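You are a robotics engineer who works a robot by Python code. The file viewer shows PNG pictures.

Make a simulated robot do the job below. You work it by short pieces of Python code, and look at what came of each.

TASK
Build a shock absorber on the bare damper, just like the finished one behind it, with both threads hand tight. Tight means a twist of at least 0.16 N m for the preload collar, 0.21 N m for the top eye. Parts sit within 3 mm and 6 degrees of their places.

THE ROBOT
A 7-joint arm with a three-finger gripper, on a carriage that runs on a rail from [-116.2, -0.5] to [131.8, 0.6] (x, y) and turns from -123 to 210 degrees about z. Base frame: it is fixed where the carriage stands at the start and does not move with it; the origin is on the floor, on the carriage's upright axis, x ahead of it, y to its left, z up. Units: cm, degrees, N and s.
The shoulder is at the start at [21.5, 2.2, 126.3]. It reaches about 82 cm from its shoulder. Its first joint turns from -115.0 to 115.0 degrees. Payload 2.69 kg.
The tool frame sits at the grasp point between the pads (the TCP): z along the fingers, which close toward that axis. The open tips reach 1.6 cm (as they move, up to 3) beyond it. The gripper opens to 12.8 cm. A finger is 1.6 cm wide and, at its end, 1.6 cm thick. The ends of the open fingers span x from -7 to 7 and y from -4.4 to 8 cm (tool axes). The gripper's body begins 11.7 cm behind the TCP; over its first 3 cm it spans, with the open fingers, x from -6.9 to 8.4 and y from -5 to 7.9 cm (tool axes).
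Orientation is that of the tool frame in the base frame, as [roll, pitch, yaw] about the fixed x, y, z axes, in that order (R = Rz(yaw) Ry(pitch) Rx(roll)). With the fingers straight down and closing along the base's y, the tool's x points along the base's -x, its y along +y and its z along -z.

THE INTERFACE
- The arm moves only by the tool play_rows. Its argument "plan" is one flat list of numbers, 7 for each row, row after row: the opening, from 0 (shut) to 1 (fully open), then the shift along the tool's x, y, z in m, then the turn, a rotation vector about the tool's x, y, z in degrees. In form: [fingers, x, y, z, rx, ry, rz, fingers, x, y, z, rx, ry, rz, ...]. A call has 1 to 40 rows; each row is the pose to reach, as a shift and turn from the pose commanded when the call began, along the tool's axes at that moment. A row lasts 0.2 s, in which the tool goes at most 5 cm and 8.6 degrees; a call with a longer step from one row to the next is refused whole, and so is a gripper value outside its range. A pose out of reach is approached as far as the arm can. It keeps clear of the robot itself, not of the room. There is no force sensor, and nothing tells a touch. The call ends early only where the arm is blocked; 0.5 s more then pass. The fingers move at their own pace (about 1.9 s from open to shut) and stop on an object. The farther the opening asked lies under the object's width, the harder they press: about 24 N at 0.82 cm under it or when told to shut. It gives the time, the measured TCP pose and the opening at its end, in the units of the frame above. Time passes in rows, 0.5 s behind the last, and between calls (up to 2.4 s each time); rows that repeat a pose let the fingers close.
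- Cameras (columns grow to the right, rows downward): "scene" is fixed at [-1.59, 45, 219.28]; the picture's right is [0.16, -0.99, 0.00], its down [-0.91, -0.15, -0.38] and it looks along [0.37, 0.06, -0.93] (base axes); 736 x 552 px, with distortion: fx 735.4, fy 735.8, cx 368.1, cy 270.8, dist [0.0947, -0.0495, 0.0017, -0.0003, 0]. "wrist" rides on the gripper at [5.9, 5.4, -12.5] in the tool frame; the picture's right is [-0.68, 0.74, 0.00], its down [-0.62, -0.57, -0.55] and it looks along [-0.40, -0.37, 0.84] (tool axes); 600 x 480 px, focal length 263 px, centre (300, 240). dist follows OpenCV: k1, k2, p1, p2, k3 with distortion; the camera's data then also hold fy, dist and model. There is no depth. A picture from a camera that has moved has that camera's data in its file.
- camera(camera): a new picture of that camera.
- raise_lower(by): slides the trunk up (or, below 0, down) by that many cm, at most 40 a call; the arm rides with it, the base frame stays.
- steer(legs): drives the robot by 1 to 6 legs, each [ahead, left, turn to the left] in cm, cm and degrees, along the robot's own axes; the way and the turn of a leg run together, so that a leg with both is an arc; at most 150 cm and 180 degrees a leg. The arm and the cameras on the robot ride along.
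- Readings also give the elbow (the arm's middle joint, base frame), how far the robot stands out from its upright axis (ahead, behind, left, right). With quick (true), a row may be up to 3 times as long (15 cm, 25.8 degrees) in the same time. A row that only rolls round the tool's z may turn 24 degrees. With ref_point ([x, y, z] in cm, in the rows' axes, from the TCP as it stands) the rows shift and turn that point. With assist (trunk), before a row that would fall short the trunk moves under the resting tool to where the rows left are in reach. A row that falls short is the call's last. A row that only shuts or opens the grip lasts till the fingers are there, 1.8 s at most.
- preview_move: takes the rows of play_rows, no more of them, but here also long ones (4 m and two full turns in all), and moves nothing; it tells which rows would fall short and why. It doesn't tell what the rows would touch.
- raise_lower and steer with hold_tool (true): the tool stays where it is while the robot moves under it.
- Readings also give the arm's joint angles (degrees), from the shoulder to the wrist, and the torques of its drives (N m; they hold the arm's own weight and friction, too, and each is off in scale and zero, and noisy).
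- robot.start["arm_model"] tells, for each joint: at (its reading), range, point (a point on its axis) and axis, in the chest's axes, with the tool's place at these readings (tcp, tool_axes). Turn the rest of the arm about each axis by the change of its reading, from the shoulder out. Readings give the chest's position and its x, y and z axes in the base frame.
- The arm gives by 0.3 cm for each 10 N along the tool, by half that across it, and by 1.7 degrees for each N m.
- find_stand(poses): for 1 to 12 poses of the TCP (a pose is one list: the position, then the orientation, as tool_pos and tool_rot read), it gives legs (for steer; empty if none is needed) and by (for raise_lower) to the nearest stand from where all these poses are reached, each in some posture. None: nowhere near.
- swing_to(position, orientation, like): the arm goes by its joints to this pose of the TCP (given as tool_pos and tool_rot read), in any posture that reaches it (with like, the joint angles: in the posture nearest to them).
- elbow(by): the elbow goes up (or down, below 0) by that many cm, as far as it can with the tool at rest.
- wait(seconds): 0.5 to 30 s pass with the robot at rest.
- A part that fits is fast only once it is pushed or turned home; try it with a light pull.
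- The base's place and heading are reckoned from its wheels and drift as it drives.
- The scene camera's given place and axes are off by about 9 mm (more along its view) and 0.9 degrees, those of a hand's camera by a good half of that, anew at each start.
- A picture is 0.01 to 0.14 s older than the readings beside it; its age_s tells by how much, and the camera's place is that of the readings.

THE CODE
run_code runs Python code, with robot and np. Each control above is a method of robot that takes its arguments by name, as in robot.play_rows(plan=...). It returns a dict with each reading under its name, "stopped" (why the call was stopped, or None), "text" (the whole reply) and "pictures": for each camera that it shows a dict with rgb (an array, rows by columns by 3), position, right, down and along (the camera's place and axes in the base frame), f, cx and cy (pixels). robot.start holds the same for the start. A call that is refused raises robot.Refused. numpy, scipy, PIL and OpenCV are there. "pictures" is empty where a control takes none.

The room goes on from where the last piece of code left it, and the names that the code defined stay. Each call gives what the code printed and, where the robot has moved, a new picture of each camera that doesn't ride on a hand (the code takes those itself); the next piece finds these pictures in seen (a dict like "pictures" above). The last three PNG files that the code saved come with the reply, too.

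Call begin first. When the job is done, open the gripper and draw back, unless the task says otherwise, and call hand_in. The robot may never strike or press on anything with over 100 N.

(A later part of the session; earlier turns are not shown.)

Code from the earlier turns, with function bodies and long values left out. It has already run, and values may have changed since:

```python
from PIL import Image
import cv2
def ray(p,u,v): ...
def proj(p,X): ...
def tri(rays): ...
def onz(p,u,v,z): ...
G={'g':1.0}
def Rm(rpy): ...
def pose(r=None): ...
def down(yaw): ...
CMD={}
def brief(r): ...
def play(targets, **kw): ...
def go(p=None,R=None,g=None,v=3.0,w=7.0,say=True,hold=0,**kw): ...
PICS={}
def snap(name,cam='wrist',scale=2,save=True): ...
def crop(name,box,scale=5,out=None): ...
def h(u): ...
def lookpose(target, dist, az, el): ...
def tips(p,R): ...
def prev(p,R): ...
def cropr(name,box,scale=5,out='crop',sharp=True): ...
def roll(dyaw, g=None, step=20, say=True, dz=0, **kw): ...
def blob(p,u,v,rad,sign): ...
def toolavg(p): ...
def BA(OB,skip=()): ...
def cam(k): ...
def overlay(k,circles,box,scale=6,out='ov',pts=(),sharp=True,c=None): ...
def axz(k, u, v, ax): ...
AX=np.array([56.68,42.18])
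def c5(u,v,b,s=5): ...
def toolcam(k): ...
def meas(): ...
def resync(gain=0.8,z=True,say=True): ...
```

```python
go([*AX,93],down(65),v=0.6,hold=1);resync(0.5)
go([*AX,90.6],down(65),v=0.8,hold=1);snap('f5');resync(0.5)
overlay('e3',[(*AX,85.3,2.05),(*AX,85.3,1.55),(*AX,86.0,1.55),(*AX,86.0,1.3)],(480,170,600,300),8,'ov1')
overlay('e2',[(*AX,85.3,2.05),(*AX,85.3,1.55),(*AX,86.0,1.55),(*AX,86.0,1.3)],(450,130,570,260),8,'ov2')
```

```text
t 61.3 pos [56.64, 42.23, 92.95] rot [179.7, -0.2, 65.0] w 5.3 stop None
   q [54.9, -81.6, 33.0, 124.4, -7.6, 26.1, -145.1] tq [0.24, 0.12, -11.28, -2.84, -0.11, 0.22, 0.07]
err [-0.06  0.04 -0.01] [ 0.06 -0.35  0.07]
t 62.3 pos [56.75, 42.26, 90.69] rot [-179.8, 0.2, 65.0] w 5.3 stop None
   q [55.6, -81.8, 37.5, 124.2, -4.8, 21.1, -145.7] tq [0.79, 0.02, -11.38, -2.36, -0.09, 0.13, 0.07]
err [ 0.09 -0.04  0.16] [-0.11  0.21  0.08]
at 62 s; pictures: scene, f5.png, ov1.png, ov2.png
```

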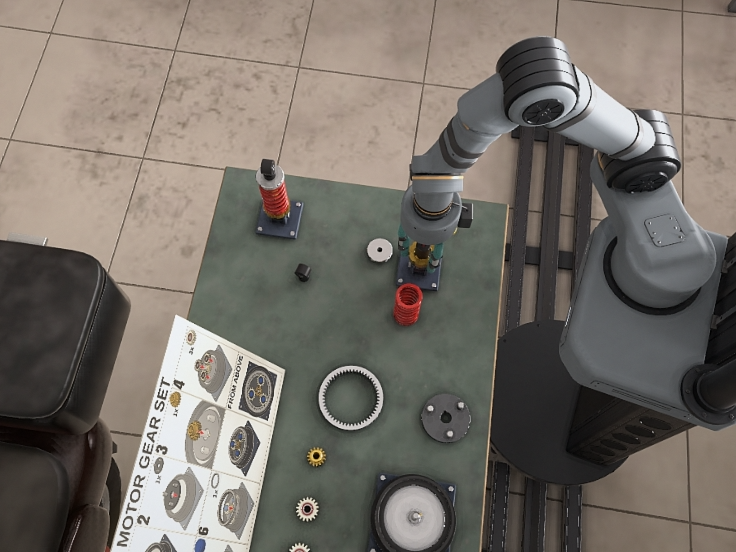

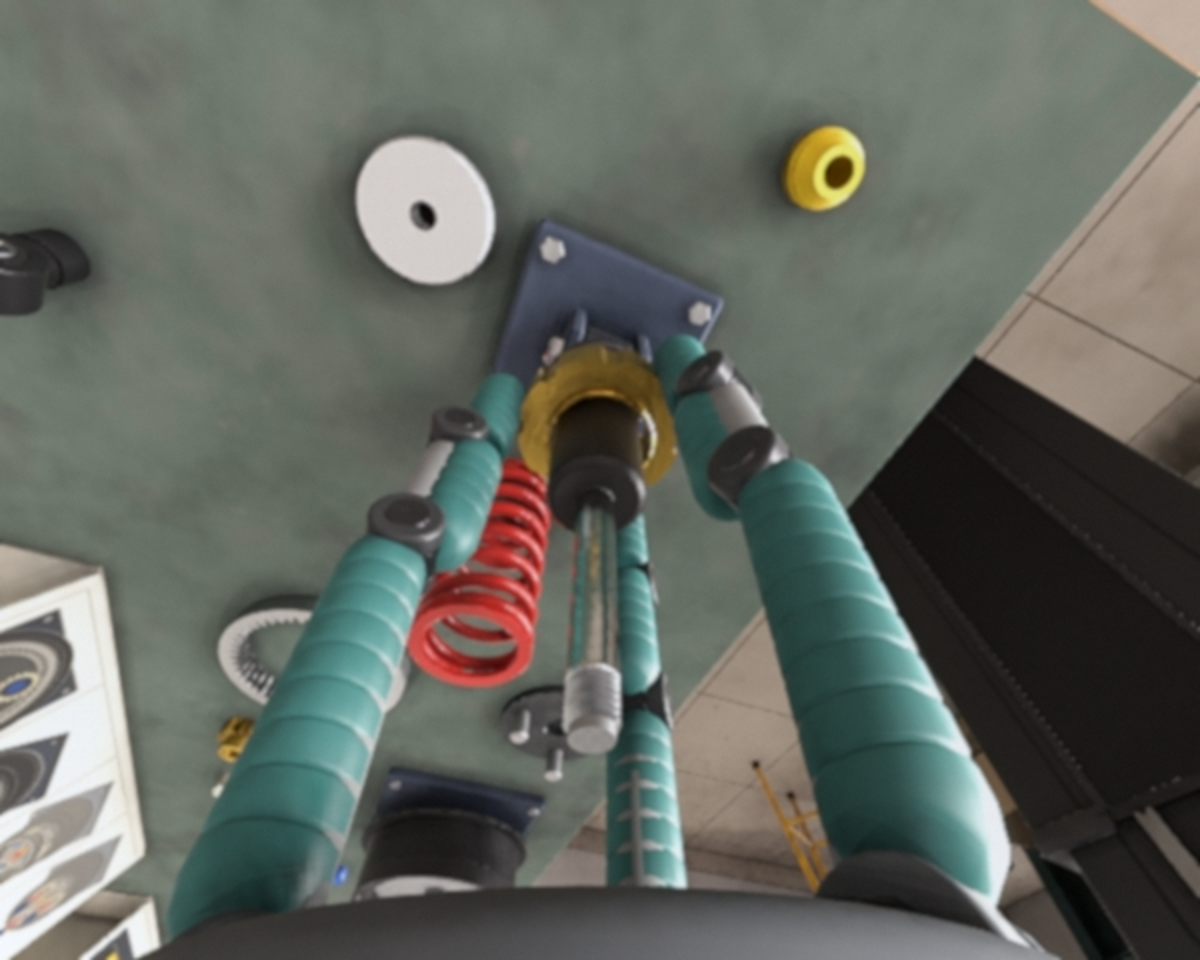

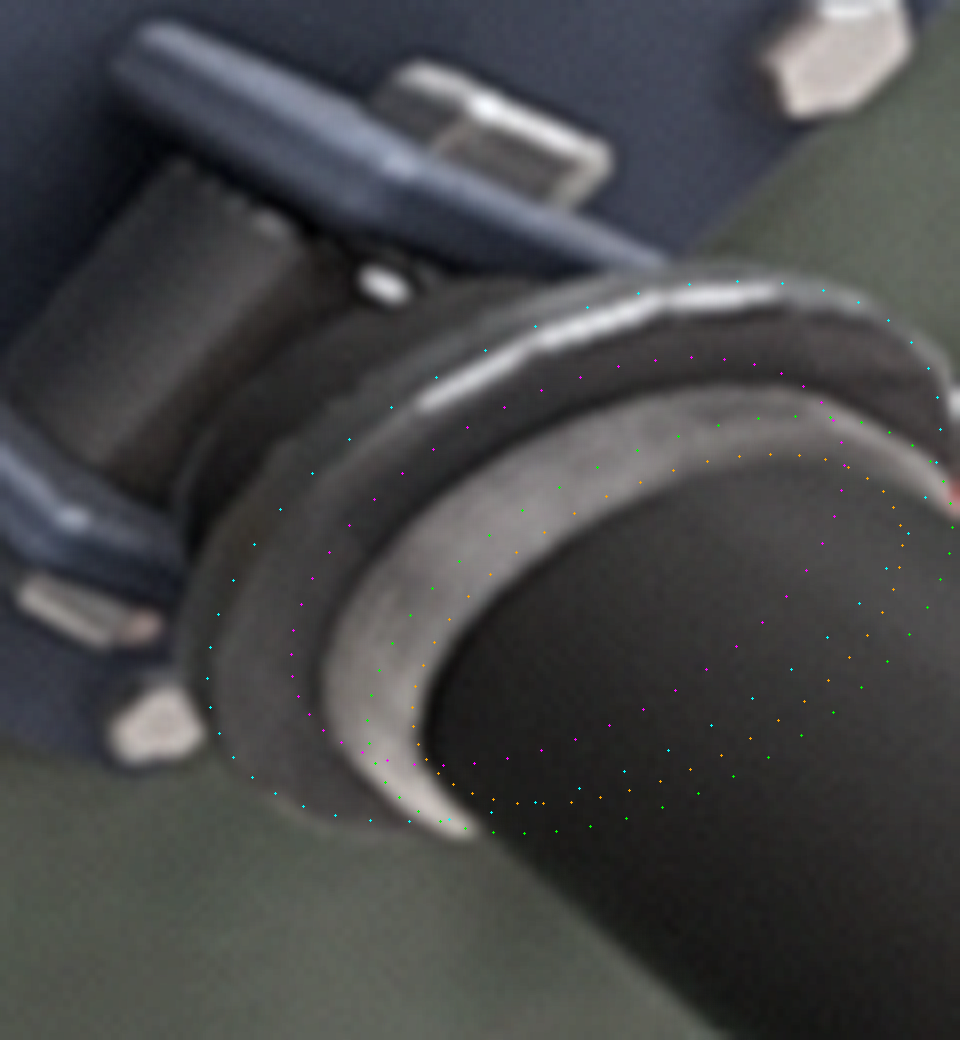

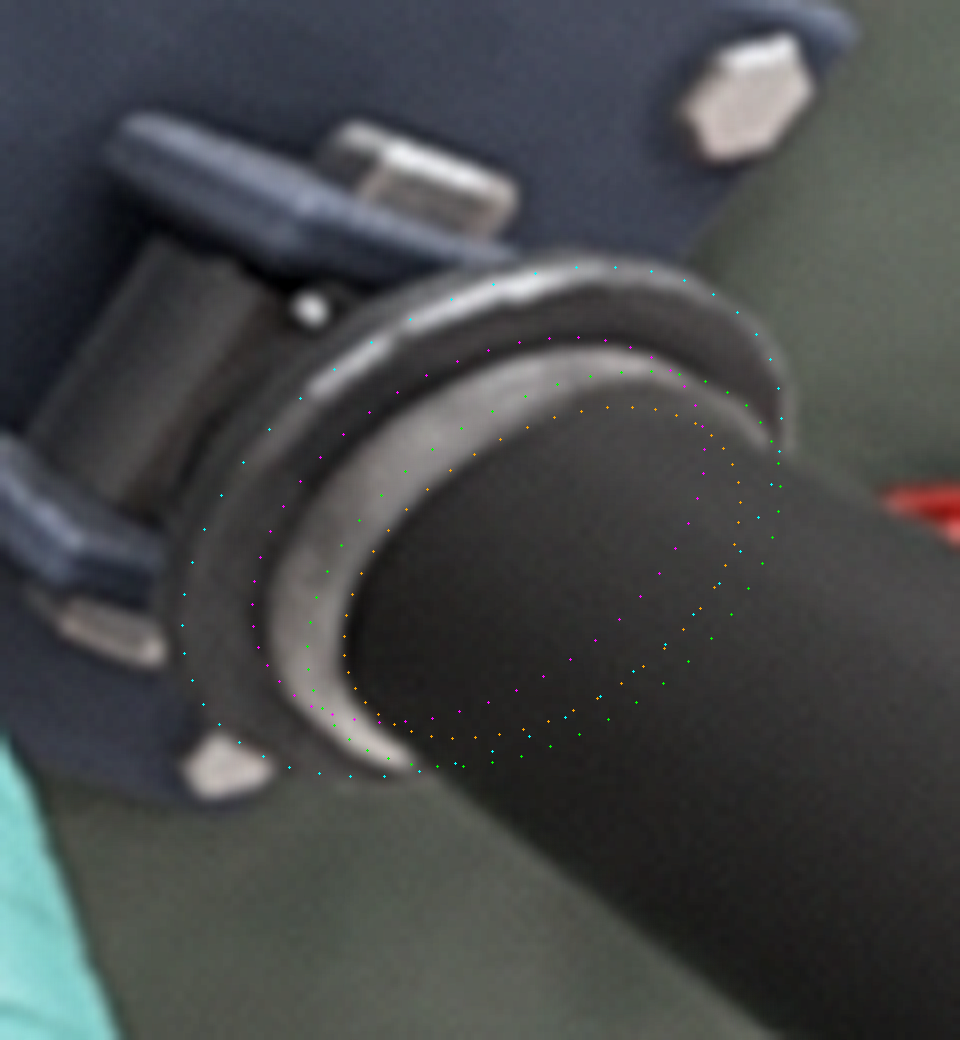

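```python
def gray(p): return p['rgb'].astype(np.float32).mean(2)
def track(p0,p1,u,v,r=14,s=25):
    u,v=int(round(u)),int(round(v));a=gray(p0)[v-r:v+r+1,u-r:u+r+1]
    y0,x0=max(0,v-r-s),max(0,u-r-s)
    b=gray(p1)[y0:v+r+s+1,x0:u+r+s+1];m=cv2.matchTemplate(b,a,cv2.TM_CCOEFF_NORMED);j,i=np.unravel_index(m.argmax(),m.shape)
    def pk(a,b,c):return 0.5*(a-c)/(a-2*b+c)
    dx=pk(*m[j,i-1:i+2]) if 0<i<m.shape[1]-1 else 0;dy=pk(*m[j-1:j+2,i]) if 0<j<m.shape[0]-1 else 0
    return np.array([x0+i+dx+r-u,y0+j+dy+r-v]),m.max()
pp=PICS['f5'];uv=np.array([296.,364.])
def dvdz(X,c):return (proj(c,np.array(X)+[0,0,0.1])[0]-proj(c,X)[0])*10
k=dvdz([*AX,99.05],cam('f5'));print(k)
for z in [89.9,89.6,89.4,89.2,89.0]:
    r=go([*AX,z],down(65),v=0.4,hold=1,say=False);p=snap('t',save=False);d,q=track(pp,p,*uv);uv=np.round(uv)+d;pp=p
    print(z,'meas',toolavg(p)[0].round(2),'step',d.round(2),round(d[1]/dvdz([*AX,99.05],cam('t'))[1],2),round(q,2),'collar',track(PICS['f5'],p,300,186,10,6)[0].round(2),r['joint torques'])
snap('f6')
```

```text
[-0.12520344 28.79786847]
89.9 meas [56.7  42.17 89.94] step [ 2. 25.] 0.74 0.81 collar [-0.05 -0.04] [0.93, -0.26, -11.74, -2.23, 0.02, 0.04, 0.04]
89.6 meas [56.73 42.18 89.52] step [-0.34 10.69] 0.29 0.95 collar [0.02 0.01] [1.0, -0.06, -11.62, -2.51, 0.01, 0.15, 0.03]
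89.4 meas [56.7  42.1  89.41] step [1.52 4.59] 0.12 0.96 collar [-0.09  0.05] [1.22, -0.21, -11.51, -1.85, 0.08, 0.16, 0.1]
89.2 meas [56.66 42.21 89.29] step [0.74 5.65] 0.14 0.98 collar [-0.19 -0.11] [0.33, 0.54, -10.58, -1.82, -0.06, 0.58, 0.0]
89.0 meas [56.66 42.2  89.28] step [0.13 0.02] 0.0 0.99 collar [-0.14 -0.07] [0.38, -0.01, -8.17, -1.37, -0.02, 0.01, 0.09]
at 65 s; pictures: scene, f6.png
```

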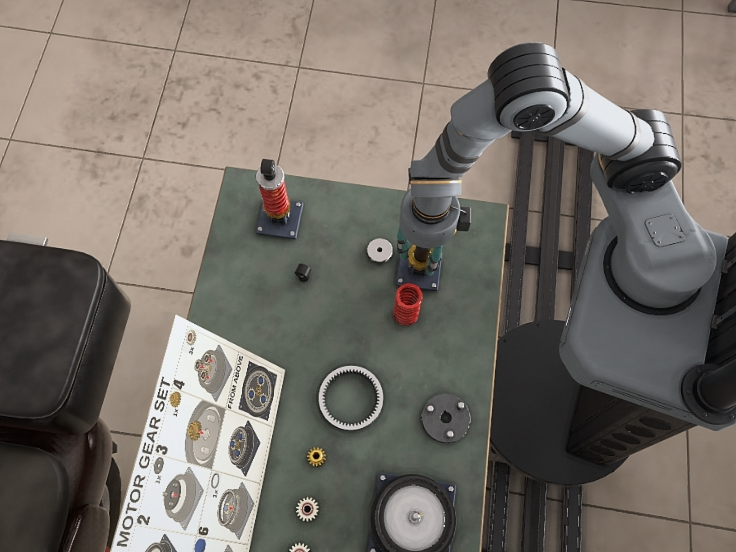

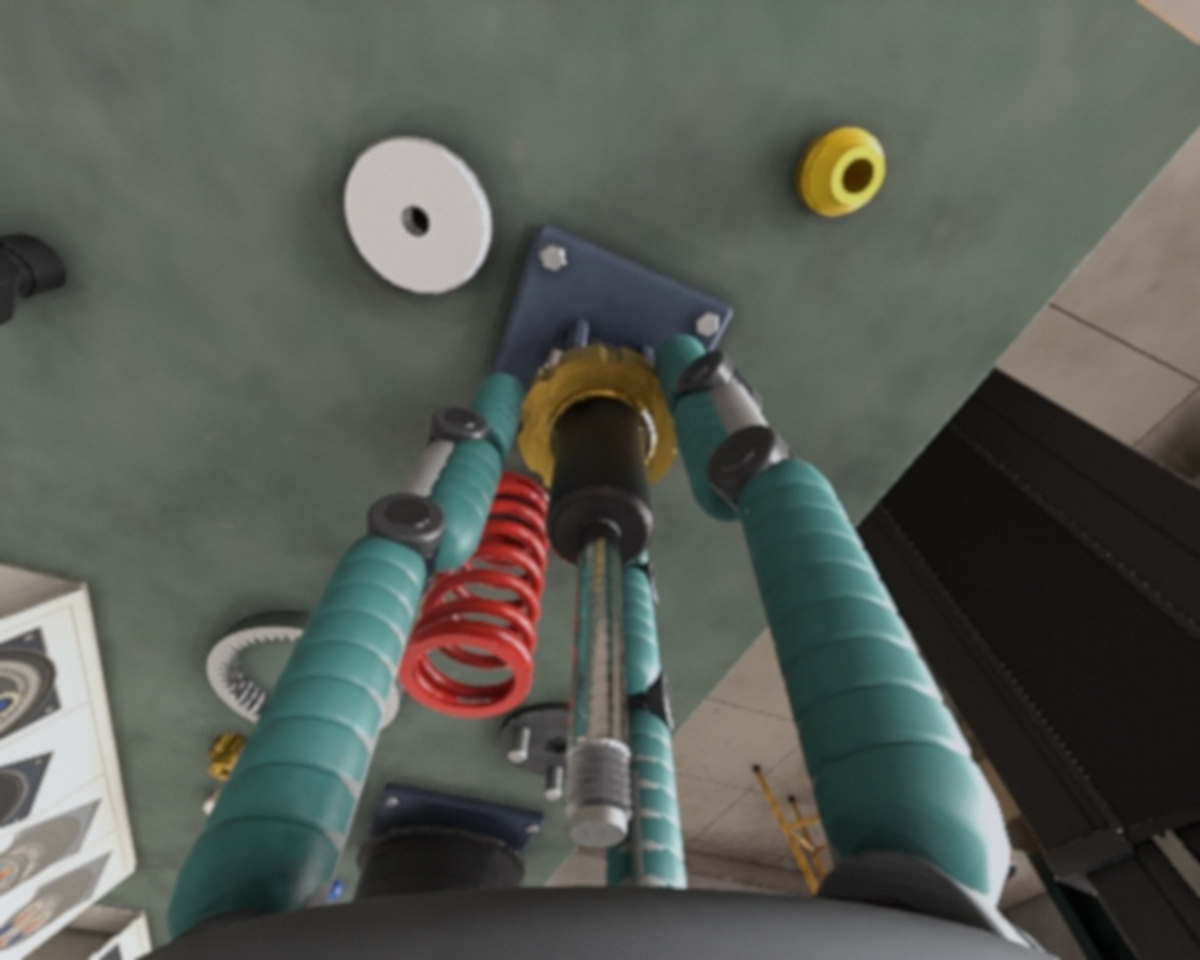

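```python
def yaw_of(R): return np.degrees(np.arctan2(R[1,0],R[0,0]))
def screwstep(d,dz=0,step=12,tip=True):
    global pp,uv
    r=roll(d,step=step,dz=dz,say=False);p=snap('t',save=False);t,R=toolavg(p)
    s=''
    if tip:
        dd,q=track(PICS['f6'],p,*UV0,14,32);s='tip %s %.2f'%(dd.round(1),q)
    print('cmd z %.2f yaw %.1f'%(CMD['p'][2],yaw_of(CMD['R'])),'meas',t.round(2),'lag %.1f'%((yaw_of(R)-yaw_of(CMD['R'])+180)%360-180),s,'w',r['grip_width'],'J7',r['joint angles'][6],'tq',r['joint torques'][2:], 'slip',track(PICS['f6'],p,303,178,7,8)[0].round(1))
    return r
UV0=uv.copy();print(UV0)
for i in range(3): screwstep(-30)
snap('f7')
```

```text
[301.12675001 411.01902601]
cmd z 89.00 yaw 35.0 meas [56.64 42.16 89.27] lag 0.0 tip [-3.5 -1.2] 0.76 w 5.3 J7 -113.7 tq [-9.36, -2.14, -0.05, 0.09, 0.05] slip [ 0.1 -0.1]
cmd z 89.00 yaw 5.0 meas [56.64 42.1  89.33] lag 0.1 tip [-5.3 -1.3] 0.74 w 5.3 J7 -83.8 tq [-9.72, -2.2, 0.0, 0.25, 0.06] slip [-0.2  0.8]
cmd z 89.00 yaw -25.0 meas [56.55 42.15 89.26] lag 0.4 tip [-9.8 -1.8] 0.68 w 5.3 J7 -54.4 tq [-9.88, -2.14, 0.05, 0.19, 0.05] slip [ 8 -8]
at 68 s; pictures: scene, f7.png
```

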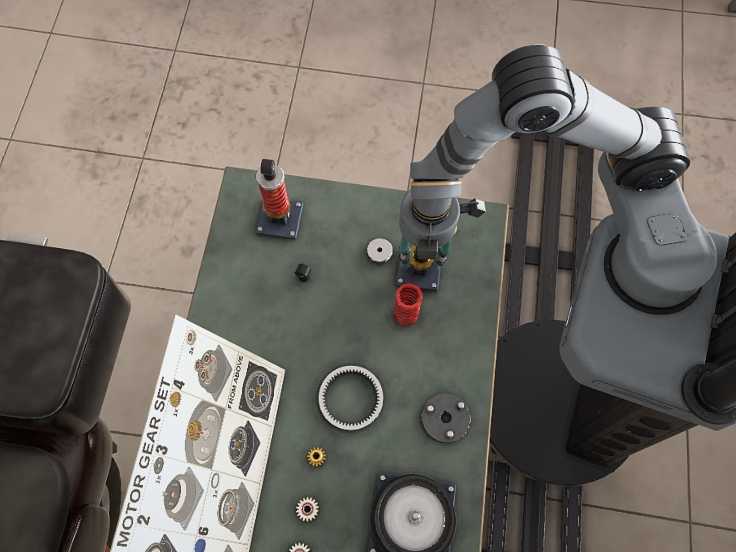

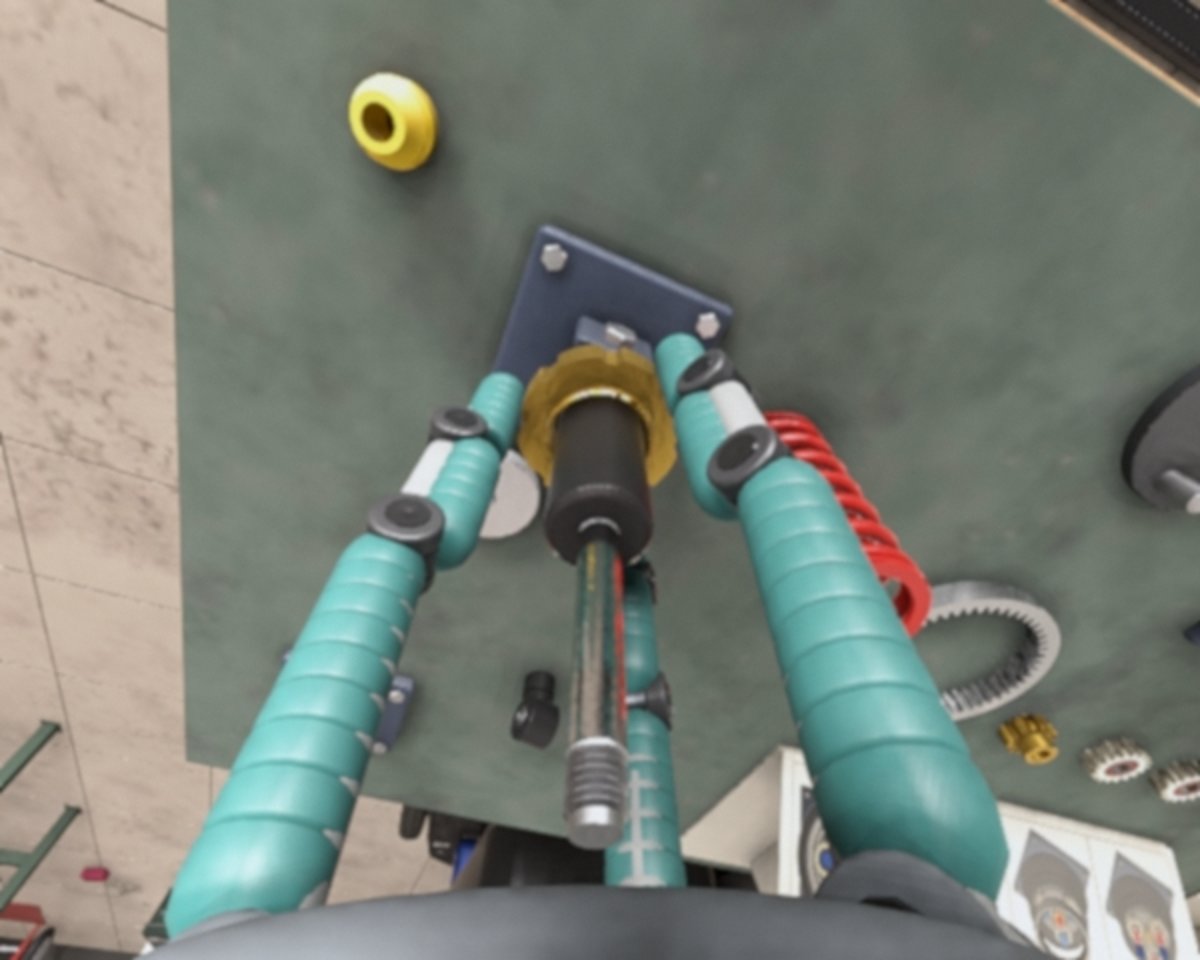

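```python
STR=[]
def strip(p,box=(255,160,345,440)): return p['rgb'][box[1]:box[3],box[0]:box[2]]
def showstrips(L,scale=2,out='st'):
    im=Image.fromarray(np.hstack(L));im=im.resize((im.width*scale,im.height*scale),Image.LANCZOS);im.save(out+'.png')
STR=[strip(PICS['f7'])]
for i in range(7):
    r=screwstep(-30,tip=False);STR.append(strip(PICS['t']))
    if r['stopped'] or abs(r['joint torques'][6])>0.35:break
showstrips(STR)
```

```text
cmd z 89.00 yaw -55.0 meas [56.6  42.19 89.14] lag 0.2  w 5.3 J7 -24.9 tq [-9.78, -2.11, 0.18, 0.31, 0.05] slip [ 8.  -6.8]
cmd z 89.00 yaw -85.0 meas [56.59 42.2  89.13] lag 0.2  w 5.3 J7 4.5 tq [-10.04, -2.27, 0.09, 0.1, 0.07] slip [8.  1.7]
cmd z 89.00 yaw -115.0 meas [56.61 42.2  89.1 ] lag 0.1  w 5.3 J7 33.8 tq [-10.21, -2.48, 0.12, -0.15, 0.06] slip [-3.8 -0.5]
cmd z 89.00 yaw -145.0 meas [56.65 42.19 89.09] lag 0.2  w 5.3 J7 63.9 tq [-9.88, -2.6, -0.04, 0.15, 0.04] slip [-2.4  5.1]
cmd z 89.00 yaw -175.0 meas [56.64 42.24 89.11] lag 0.1  w 5.3 J7 93.6 tq [-9.98, -2.72, 0.09, 0.11, 0.07] slip [-2.   5.1]
cmd z 89.00 yaw 155.0 meas [56.62 42.27 89.13] lag 0.1  w 5.3 J7 123.2 tq [-11.33, -2.69, 0.18, 0.16, 0.1] slip [-1.5  6.2]
cmd z 89.00 yaw 125.0 meas [56.68 42.17 89.07] lag 0.1  w 5.3 J7 152.7 tq [-11.08, -1.88, 0.13, 0.42, 0.09] slip [ 0.3 -8. ]
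at 74 s; pictures: scene, st.png
```

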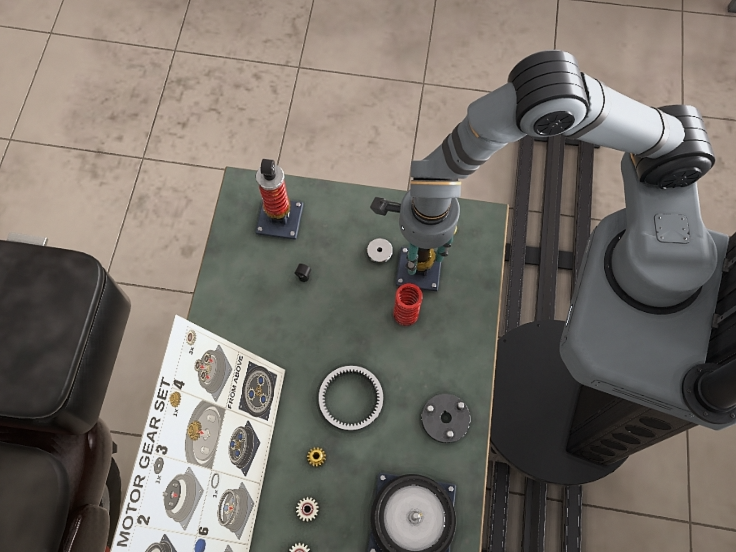

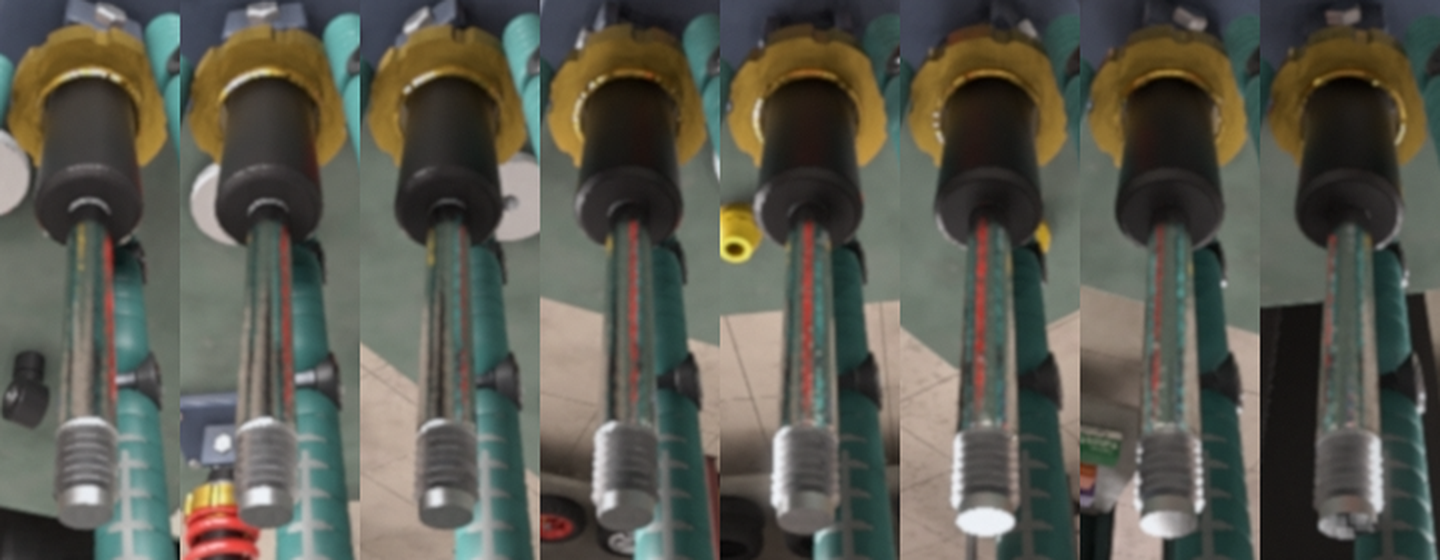

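```python
def regrip(z,gopen,gshut,back=300):
    go([*AX,z],g=G['g'],say=False)
    go(g=gopen,hold=1,say=False)
    roll(back,step=22,say=False);resync(0.6)
    y=yaw_of(CMD['R']);go([*AX,z],down(y),hold=1,say=False)
    snap('open',save=False)
    r=go(g=gshut,hold=3)
regrip(89.08,0.52,0.3,310)
STR=[strip(PICS['open']),strip(snap('t',save=False))]
go([*AX,88.95],say=False)
for i in range(7):
    r=screwstep(-45,dz=-0.03,tip=False);STR.append(strip(PICS['t']))
    if r['stopped'] or abs(r['joint torques'][6])>0.3:break
showstrips(STR)
```

```text
err [ 0.01 -0.03  0.08] [0.07 0.05 0.09]
t 80.7 pos [56.6, 42.13, 88.93] rot [-179.9, -0.2, 74.8] w 5.34 stop None
   q [57.4, -83.9, 42.7, 122.4, -4.3, 17.1, -153.5] tq [0.32, -0.25, -11.35, -1.94, 0.0, 0.2, 0.03]
cmd z 88.92 yaw 30.1 meas [56.61 42.12 88.99] lag 0.1  w 5.34 J7 -108.5 tq [-10.32, -2.12, 0.09, 0.27, 0.07] slip [-3.6  0.7]
cmd z 88.89 yaw -14.9 meas [56.54 42.14 88.98] lag -0.1  w 5.34 J7 -63.6 tq [-11.54, -2.34, 0.13, -0.03, 0.04] slip [ 8 -8]
cmd z 88.86 yaw -59.9 meas [56.57 42.18 88.97] lag -0.3  w 5.34 J7 -18.9 tq [-10.69, -2.06, 0.04, 0.15, 0.09] slip [ 8.  -5.8]
cmd z 88.83 yaw -104.9 meas [56.58 42.29 88.96] lag -0.3  w 5.34 J7 25.2 tq [-10.28, -2.39, 0.08, 0.12, 0.12] slip [5.7 1.3]
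cmd z 88.80 yaw -149.9 meas [56.6  42.34 88.99] lag -0.1  w 5.34 J7 69.6 tq [-10.37, -2.45, 0.05, 0.06, 0.09] slip [-6.2  6. ]
cmd z 88.77 yaw 165.1 meas [56.62 42.28 88.97] lag 0.0  w 5.34 J7 114.2 tq [-10.75, -2.53, 0.02, -0.06, 0.12] slip [-4.3  6.7]
cmd z 88.74 yaw 120.1 meas [56.76 42.11 88.91] lag -0.4  w 5.34 J7 158.8 tq [-10.61, -2.75, 0.0, -0.14, 0.08] slip [-1.9 -8. ]
at 89 s; pictures: scene, st.png
```

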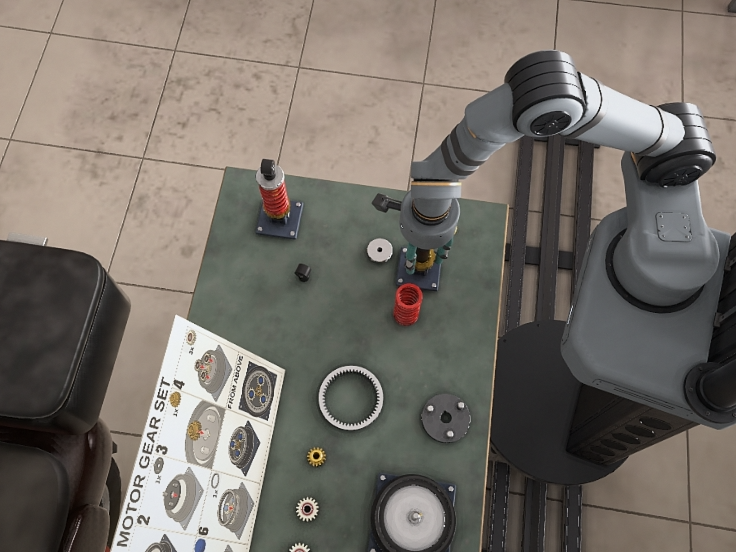

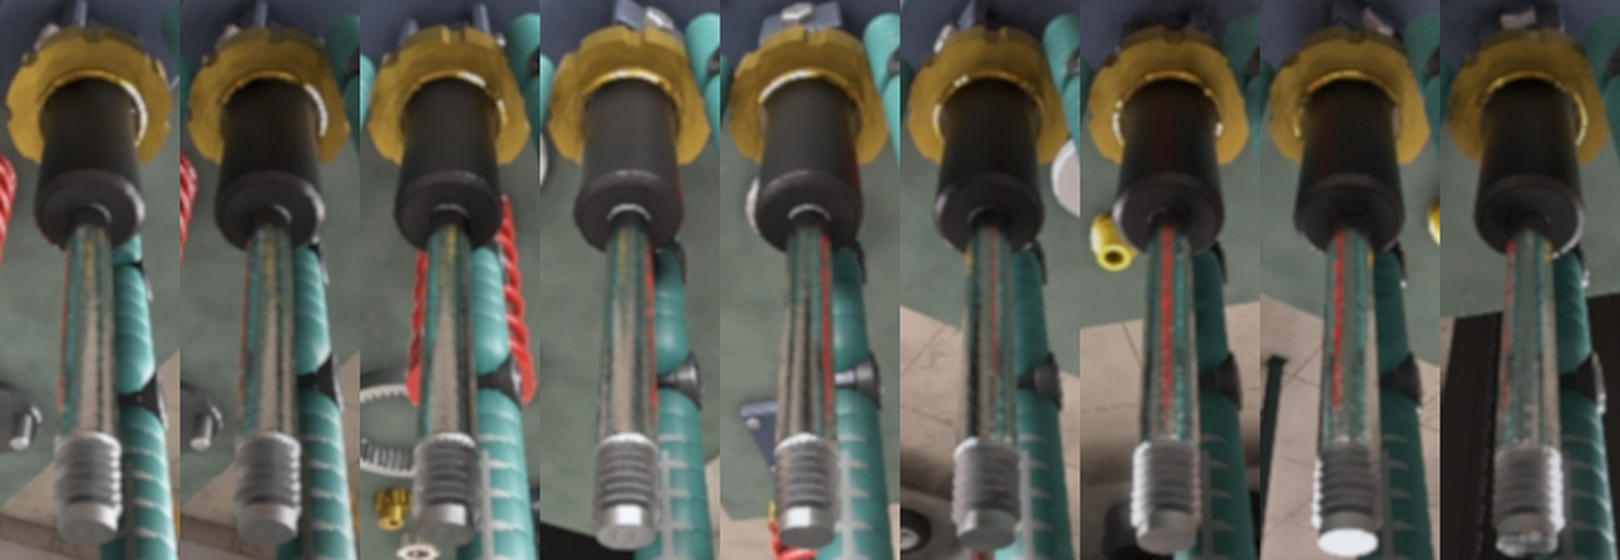

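```python
AX=np.array([56.65,42.19])
regrip(88.92,0.52,0.385,315)
STR=[strip(snap('t',save=False))]
go([*AX,88.86],say=False)
for i in range(21):
    r=screwstep(-15,dz=-0.007,tip=False,step=8)
    if i%3==2:STR.append(strip(PICS['t']))
    if r['stopped'] or abs(r['joint torques'][6])>0.22:break
STR.append(strip(PICS['t']));showstrips(STR)
```

```text
err [-0.02  0.05 -0.09] [-0.21 -0.07  0.04]
t 95.9 pos [56.67, 42.14, 88.94] rot [179.9, 0.0, 74.8] w 5.31 stop None
   q [52.7, -79.0, 41.0, 125.7, -4.4, 15.4, -152.7] tq [0.47, 0.11, -10.87, -1.97, 0.03, 0.24, 0.04]
cmd z 88.85 yaw 60.1 meas [56.63 42.14 88.96] lag -0.0  w 5.31 J7 -137.7 tq [-9.81, -1.76, 0.06, 0.28, 0.08] slip [-3.6 -0.1]
cmd z 88.85 yaw 45.1 meas [56.66 42.17 88.97] lag 0.2  w 5.31 J7 -123.0 tq [-10.11, -1.72, 0.05, 0.25, 0.1] slip [-3.2  0.7]
cmd z 88.84 yaw 30.1 meas [56.65 42.17 88.98] lag 0.2  w 5.31 J7 -108.1 tq [-10.02, -1.83, 0.04, 0.2, 0.08] slip [-3.2  0.1]
cmd z 88.83 yaw 15.1 meas [56.64 42.21 88.96] lag 0.0  w 5.31 J7 -93.2 tq [-10.11, -1.84, 0.17, 0.23, 0.06] slip [-3.3  0. ]
cmd z 88.82 yaw 0.1 meas [56.62 42.15 88.91] lag 0.1  w 5.31 J7 -78.2 tq [-9.81, -0.79, 0.17, 0.62, 0.09] slip [-3.9  0.3]
cmd z 88.82 yaw -14.9 meas [56.64 42.17 88.9 ] lag 0.1  w 5.31 J7 -63.2 tq [-10.17, -1.52, 0.01, 0.49, 0.07] slip [ 8 -8]
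cmd z 88.81 yaw -29.9 meas [56.62 42.16 88.96] lag 0.2  w 5.31 J7 -48.5 tq [-10.23, -2.11, 0.14, 0.23, 0.11] slip [ 6.3 -8. ]
cmd z 88.80 yaw -44.9 meas [56.57 42.22 88.94] lag -0.1  w 5.31 J7 -33.5 tq [-10.56, -2.09, 0.1, 0.15, 0.08] slip [ 5.1 -8. ]
cmd z 88.80 yaw -59.9 meas [56.62 42.17 88.9 ] lag 0.0  w 5.31 J7 -18.9 tq [-10.56, -2.15, 0.09, 0.08, 0.08] slip [ 8.  -6.9]
cmd z 88.79 yaw -74.9 meas [56.61 42.23 88.92] lag -0.2  w 5.31 J7 -3.6 tq [-10.25, -2.17, 0.04, 0.34, 0.02] slip [5.8 1.6]
cmd z 88.78 yaw -89.9 meas [56.6  42.19 88.85] lag -0.2  w 5.31 J7 11.5 tq [-10.27, -1.83, 0.19, -0.05, 0.1] slip [6.4 1.5]
cmd z 88.78 yaw -104.9 meas [56.61 42.19 88.89] lag 0.0  w 5.31 J7 26.2 tq [-10.07, -2.11, 0.21, 0.23, 0.03] slip [6.2 0.9]
cmd z 88.77 yaw -119.9 meas [56.59 42.16 88.89] lag 0.1  w 5.31 J7 41.2 tq [-10.26, -2.03, 0.09, 0.22, 0.09] slip [-7.4  0.1]
cmd z 88.76 yaw -134.9 meas [56.62 42.27 88.86] lag -0.1  w 5.37 J7 56.3 tq [-10.26, -1.95, 0.05, 0.24, 0.06] slip [-6.2  5.9]
cmd z 88.75 yaw -149.9 meas [56.69 42.19 88.88] lag -0.0  w 5.37 J7 71.3 tq [-10.17, -1.95, 0.06, 0.2, 0.09] slip [-5.2  6.1]
cmd z 88.75 yaw -164.9 meas [56.66 42.28 88.8 ] lag -0.0  w 5.38 J7 86.2 tq [-9.96, -2.11, 0.1, 0.19, 0.08] slip [-6.4  5.5]
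cmd z 88.74 yaw -179.9 meas [56.67 42.23 88.81] lag -0.2  w 5.31 J7 101.2 tq [-10.26, -2.2, 0.14, 0.13, 0.08] slip [-5.2  5.8]
cmd z 88.73 yaw 165.1 meas [56.67 42.25 88.8 ] lag -0.2  w 5.31 J7 115.9 tq [-10.03, -2.02, 0.17, 0.28, 0.0] slip [-5.1 -8. ]
cmd z 88.73 yaw 150.1 meas [56.6  42.22 88.81] lag -0.2  w 5.31 J7 130.7 tq [-9.88, -2.03, 0.1, 0.28, 0.08] slip [ 8.  -6.1]
cmd z 88.72 yaw 135.1 meas [56.66 42.2  88.76] lag -0.0  w 5.31 J7 145.5 tq [-9.84, -2.05, 0.08, 0.25, 0.07] slip [ 5.1 -6.9]
cmd z 88.71 yaw 120.1 meas [56.58 42.19 88.76] lag -0.1  w 5.31 J7 160.4 tq [-9.98, -2.11, 0.06, 0.22, 0.09] slip [-1.7 -8. ]
at 112 s; pictures: scene, st.png
```

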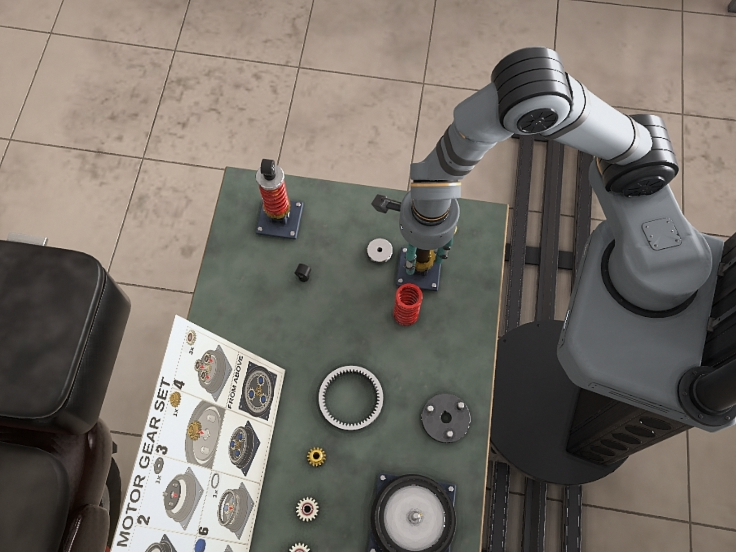

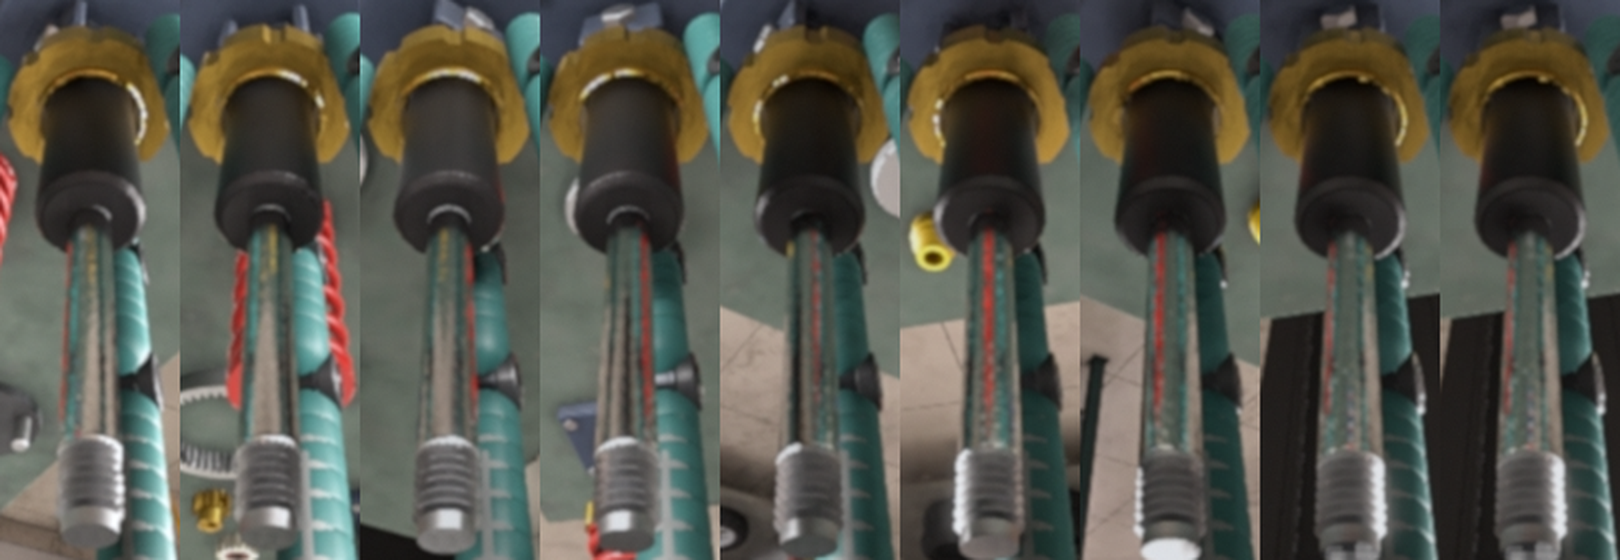

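```python
def screwstep(d,dz=0,step=8):
    r=roll(d,step=step,dz=dz,say=False);p=snap('t',save=False);t,R=toolavg(p)
    print('z %.2f yaw %.0f'%(CMD['p'][2],yaw_of(CMD['R'])),'meas',t.round(2),'lag %.1f'%((yaw_of(R)-yaw_of(CMD['R'])+180)%360-180),'w',r['grip_width'],'J7',r['joint angles'][6],'tq3',r['joint torques'][2],'tq7',r['joint torques'][6])
    return r
regrip(88.8,0.52,0.385,315)
STR=[strip(snap('t',save=False))]
go([*AX,88.74],say=False)
for i in range(26):
    r=screwstep(-12,dz=-0.005,step=6)
    if i%4==3:STR.append(strip(PICS['t']))
    if r['stopped'] or abs(r['joint torques'][6])>0.2:break
STR.append(strip(PICS['t']));showstrips(STR)
```

```text
err [ 0.03  0.02 -0.04] [-0.22  0.08  0.08]
t 118.2 pos [56.68, 42.24, 88.72] rot [-179.7, -0.3, 74.9] w 5.34 stop None
   q [47.6, -73.1, 35.6, 130.2, -4.0, 16.0, -154.6] tq [0.37, 0.3, -10.38, -2.41, 0.06, 0.12, 0.02]
z 88.73 yaw 63 meas [56.7  42.18 88.82] lag 0.2 w 5.34 J7 -142.5 tq3 -9.49 tq7 0.07
z 88.73 yaw 51 meas [56.72 42.23 88.76] lag 0.1 w 5.34 J7 -130.0 tq3 -9.36 tq7 0.09
z 88.73 yaw 39 meas [56.66 42.13 88.79] lag 0.0 w 5.34 J7 -117.6 tq3 -9.99 tq7 0.09
z 88.72 yaw 27 meas [56.65 42.21 88.73] lag 0.0 w 5.34 J7 -105.3 tq3 -10.18 tq7 0.12
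z 88.72 yaw 15 meas [56.64 42.14 88.71] lag -0.1 w 5.34 J7 -93.0 tq3 -10.38 tq7 0.1
z 88.71 yaw 3 meas [56.66 42.13 88.73] lag -0.2 w 5.34 J7 -80.6 tq3 -9.88 tq7 0.11
z 88.71 yaw -9 meas [56.59 42.17 88.74] lag -0.3 w 5.34 J7 -68.5 tq3 -10.04 tq7 0.04
z 88.70 yaw -21 meas [56.6  42.19 88.72] lag -0.3 w 5.34 J7 -56.5 tq3 -10.08 tq7 0.08
z 88.70 yaw -33 meas [56.59 42.18 88.73] lag -0.1 w 5.34 J7 -44.9 tq3 -10.43 tq7 0.08
z 88.69 yaw -45 meas [56.63 42.14 88.72] lag -0.2 w 5.34 J7 -32.4 tq3 -10.79 tq7 0.08
z 88.69 yaw -57 meas [56.59 42.14 88.69] lag -0.3 w 5.34 J7 -21.2 tq3 -10.53 tq7 -0.05
z 88.68 yaw -69 meas [56.66 42.16 88.72] lag -0.2 w 5.34 J7 -9.4 tq3 -10.9 tq7 0.06
z 88.68 yaw -81 meas [56.59 42.17 88.69] lag -0.3 w 5.34 J7 2.9 tq3 -11.03 tq7 0.09
z 88.67 yaw -93 meas [56.65 42.16 88.67] lag -0.4 w 5.34 J7 15.2 tq3 -10.96 tq7 0.09
z 88.67 yaw -105 meas [56.61 42.24 88.72] lag -0.1 w 5.34 J7 27.1 tq3 -10.96 tq7 0.1
z 88.66 yaw -117 meas [56.67 42.29 88.59] lag -0.2 w 5.34 J7 39.3 tq3 -10.93 tq7 0.04
z 88.66 yaw -129 meas [56.64 42.28 88.63] lag -0.2 w 5.34 J7 51.4 tq3 -10.85 tq7 0.02
z 88.65 yaw -141 meas [56.71 42.29 88.63] lag -0.3 w 5.34 J7 63.5 tq3 -10.95 tq7 0.06
z 88.65 yaw -153 meas [56.66 42.24 88.6 ] lag -0.4 w 5.34 J7 75.7 tq3 -11.59 tq7 0.07
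z 88.64 yaw -165 meas [56.74 42.27 88.65] lag -0.0 w 5.34 J7 87.4 tq3 -10.76 tq7 0.03
z 88.64 yaw -177 meas [56.67 42.34 88.53] lag -0.1 w 5.34 J7 99.4 tq3 -11.14 tq7 0.06
z 88.63 yaw 171 meas [56.66 42.3  88.65] lag -0.2 w 5.34 J7 111.4 tq3 -11.01 tq7 0.03
z 88.63 yaw 159 meas [56.66 42.26 88.62] lag -0.2 w 5.34 J7 123.3 tq3 -13.09 tq7 0.03
z 88.62 yaw 147 meas [56.68 42.27 88.65] lag -0.2 w 5.34 J7 134.9 tq3 -12.56 tq7 0.08
z 88.62 yaw 135 meas [56.7  42.29 88.59] lag -0.1 w 5.34 J7 146.7 tq3 -12.53 tq7 0.09
z 88.61 yaw 123 meas [56.72 42.24 88.62] lag -0.2 w 5.34 J7 158.6 tq3 -12.33 tq7 0.07
at 138 s; pictures: scene, st.png
```

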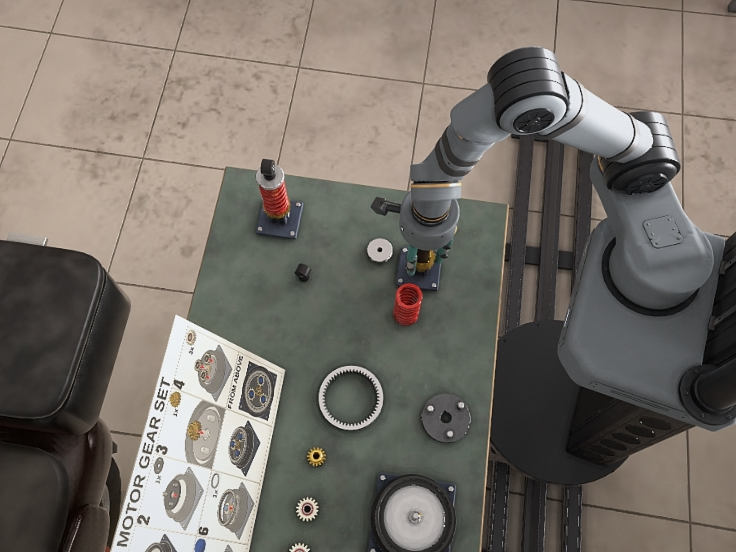

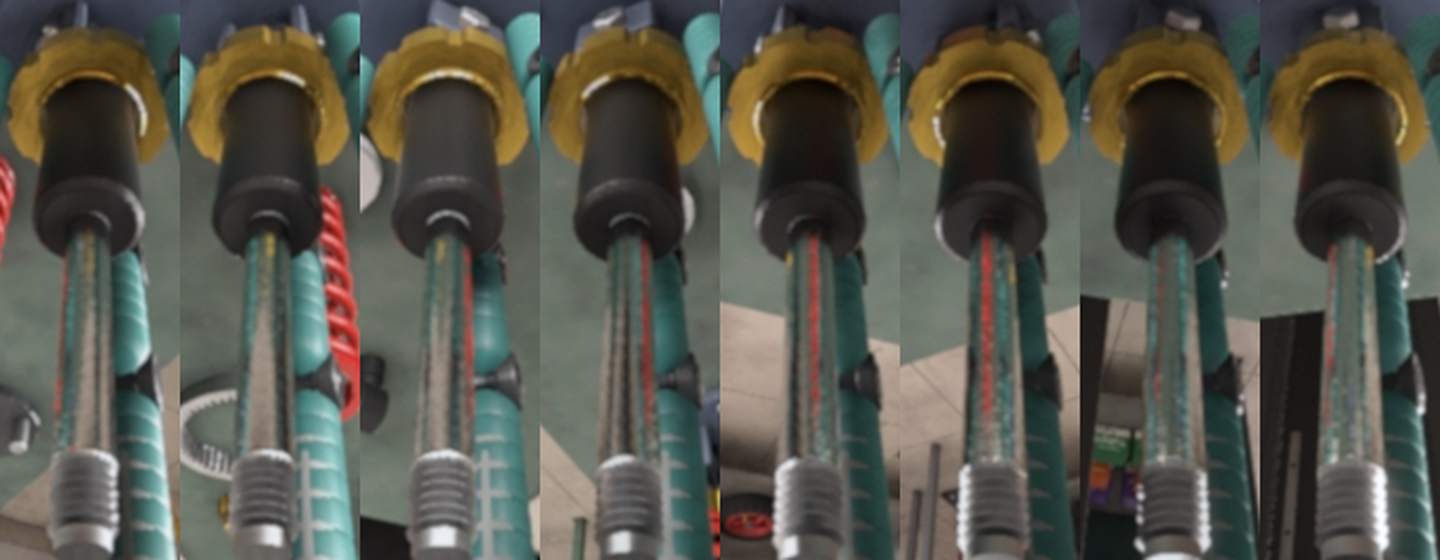

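```python
AX=np.array([56.66,42.21])
regrip(88.65,0.52,0.385,315)
STR=[strip(snap('t',save=False))]
go([*AX,88.58],say=False)
for i in range(26):
    r=screwstep(-12,dz=-0.0065,step=6)
    if i%4==3:STR.append(strip(PICS['t']))
    if r['stopped'] or abs(r['joint torques'][6])>0.2:break
STR.append(strip(PICS['t']));showstrips(STR)
```

```text
err [-0.01 -0.04  0.11] [0.15 0.09 0.16]
t 145.2 pos [56.65, 42.17, 88.65] rot [-180.0, -0.2, 77.8] w 5.31 stop None
   q [46.4, -71.8, 36.7, 130.8, -3.6, 14.1, -157.0] tq [0.38, 0.17, -10.48, -2.04, -0.01, 0.09, 0.02]
z 88.57 yaw 66 meas [56.63 42.18 88.66] lag -0.2 w 5.31 J7 -144.9 tq3 -10.39 tq7 0.1
z 88.57 yaw 54 meas [56.6  42.15 88.66] lag -0.2 w 5.31 J7 -132.6 tq3 -9.9 tq7 0.0
z 88.56 yaw 42 meas [56.63 42.17 88.68] lag -0.4 w 5.31 J7 -120.1 tq3 -9.71 tq7 0.08
z 88.55 yaw 30 meas [56.62 42.13 88.66] lag -0.3 w 5.31 J7 -108.5 tq3 -9.65 tq7 0.06
z 88.55 yaw 18 meas [56.61 42.19 88.64] lag -0.3 w 5.31 J7 -96.3 tq3 -9.71 tq7 0.07
z 88.54 yaw 6 meas [56.58 42.18 88.65] lag -0.4 w 5.31 J7 -83.8 tq3 -9.6 tq7 0.07
z 88.53 yaw -6 meas [56.61 42.11 88.61] lag -0.6 w 5.31 J7 -71.7 tq3 -9.75 tq7 0.09
z 88.53 yaw -18 meas [56.53 42.16 88.66] lag -0.2 w 5.31 J7 -60.2 tq3 -9.47 tq7 0.13
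z 88.52 yaw -30 meas [56.62 42.19 88.64] lag -0.2 w 5.31 J7 -48.3 tq3 -9.39 tq7 0.07
z 88.51 yaw -42 meas [56.63 42.2  88.6 ] lag -0.5 w 5.31 J7 -36.2 tq3 -9.77 tq7 0.05
z 88.51 yaw -54 meas [56.64 42.19 88.57] lag -0.4 w 5.31 J7 -24.6 tq3 -9.48 tq7 0.11
z 88.50 yaw -66 meas [56.51 42.18 88.62] lag -0.3 w 5.31 J7 -12.7 tq3 -9.69 tq7 0.1
z 88.50 yaw -78 meas [56.6  42.18 88.6 ] lag -0.3 w 5.31 J7 -0.3 tq3 -9.32 tq7 -0.01
z 88.49 yaw -90 meas [56.61 42.13 88.58] lag -0.4 w 5.31 J7 11.9 tq3 -9.47 tq7 0.1
z 88.48 yaw -102 meas [56.6  42.25 88.6 ] lag -0.1 w 5.31 J7 23.6 tq3 -9.64 tq7 0.22
at 156 s; pictures: scene, st.png
```

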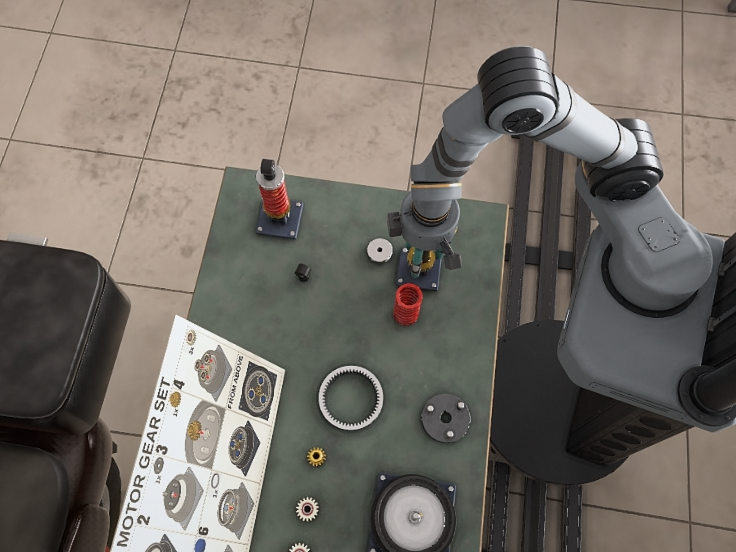

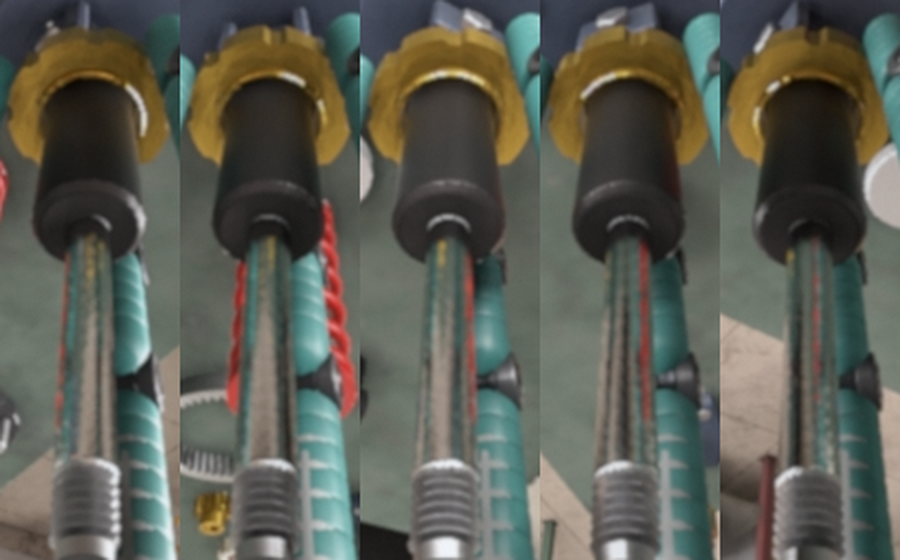

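```python
def tq7(n=5):
    v=[robot.wait(seconds=0.5)['joint torques'][6] for i in range(n)];return v
print(tq7())
B=(270,165,330,205);STR=[strip(snap('t',save=False),B)]
for i in range(6):
    r=screwstep(-3,step=1.5);v=tq7(3);print(v);STR.append(strip(PICS['t'],B))
    if r['stopped'] or np.mean(v+[r['joint torques'][6]])>0.38:break
showstrips(STR,4)
```

```text
[0.14, 0.18, 0.19, 0.2, 0.16]
z 88.48 yaw -105 meas [56.58 42.19 88.61] lag -0.2 w 5.31 J7 26.8 tq3 -9.56 tq7 0.24
[0.26, 0.18, 0.23]
z 88.48 yaw -108 meas [56.57 42.22 88.55] lag -0.0 w 5.31 J7 29.8 tq3 -9.3 tq7 0.24
[0.25, 0.22, 0.19]
z 88.48 yaw -111 meas [56.62 42.25 88.53] lag 0.1 w 5.35 J7 32.8 tq3 -9.53 tq7 0.29
[0.23, 0.22, 0.27]
z 88.48 yaw -114 meas [56.54 42.3  88.57] lag 0.3 w 5.35 J7 35.7 tq3 -10.36 tq7 0.3
[0.24, 0.26, 0.23]
z 88.48 yaw -117 meas [56.65 42.27 88.53] lag 0.5 w 5.35 J7 38.4 tq3 -10.61 tq7 0.28
[0.3, 0.3, 0.28]
z 88.48 yaw -120 meas [56.68 42.26 88.51] lag 0.1 w 5.35 J7 41.9 tq3 -9.65 tq7 0.2
[0.18, 0.19, 0.19]
at 172 s; pictures: scene, st.png
```

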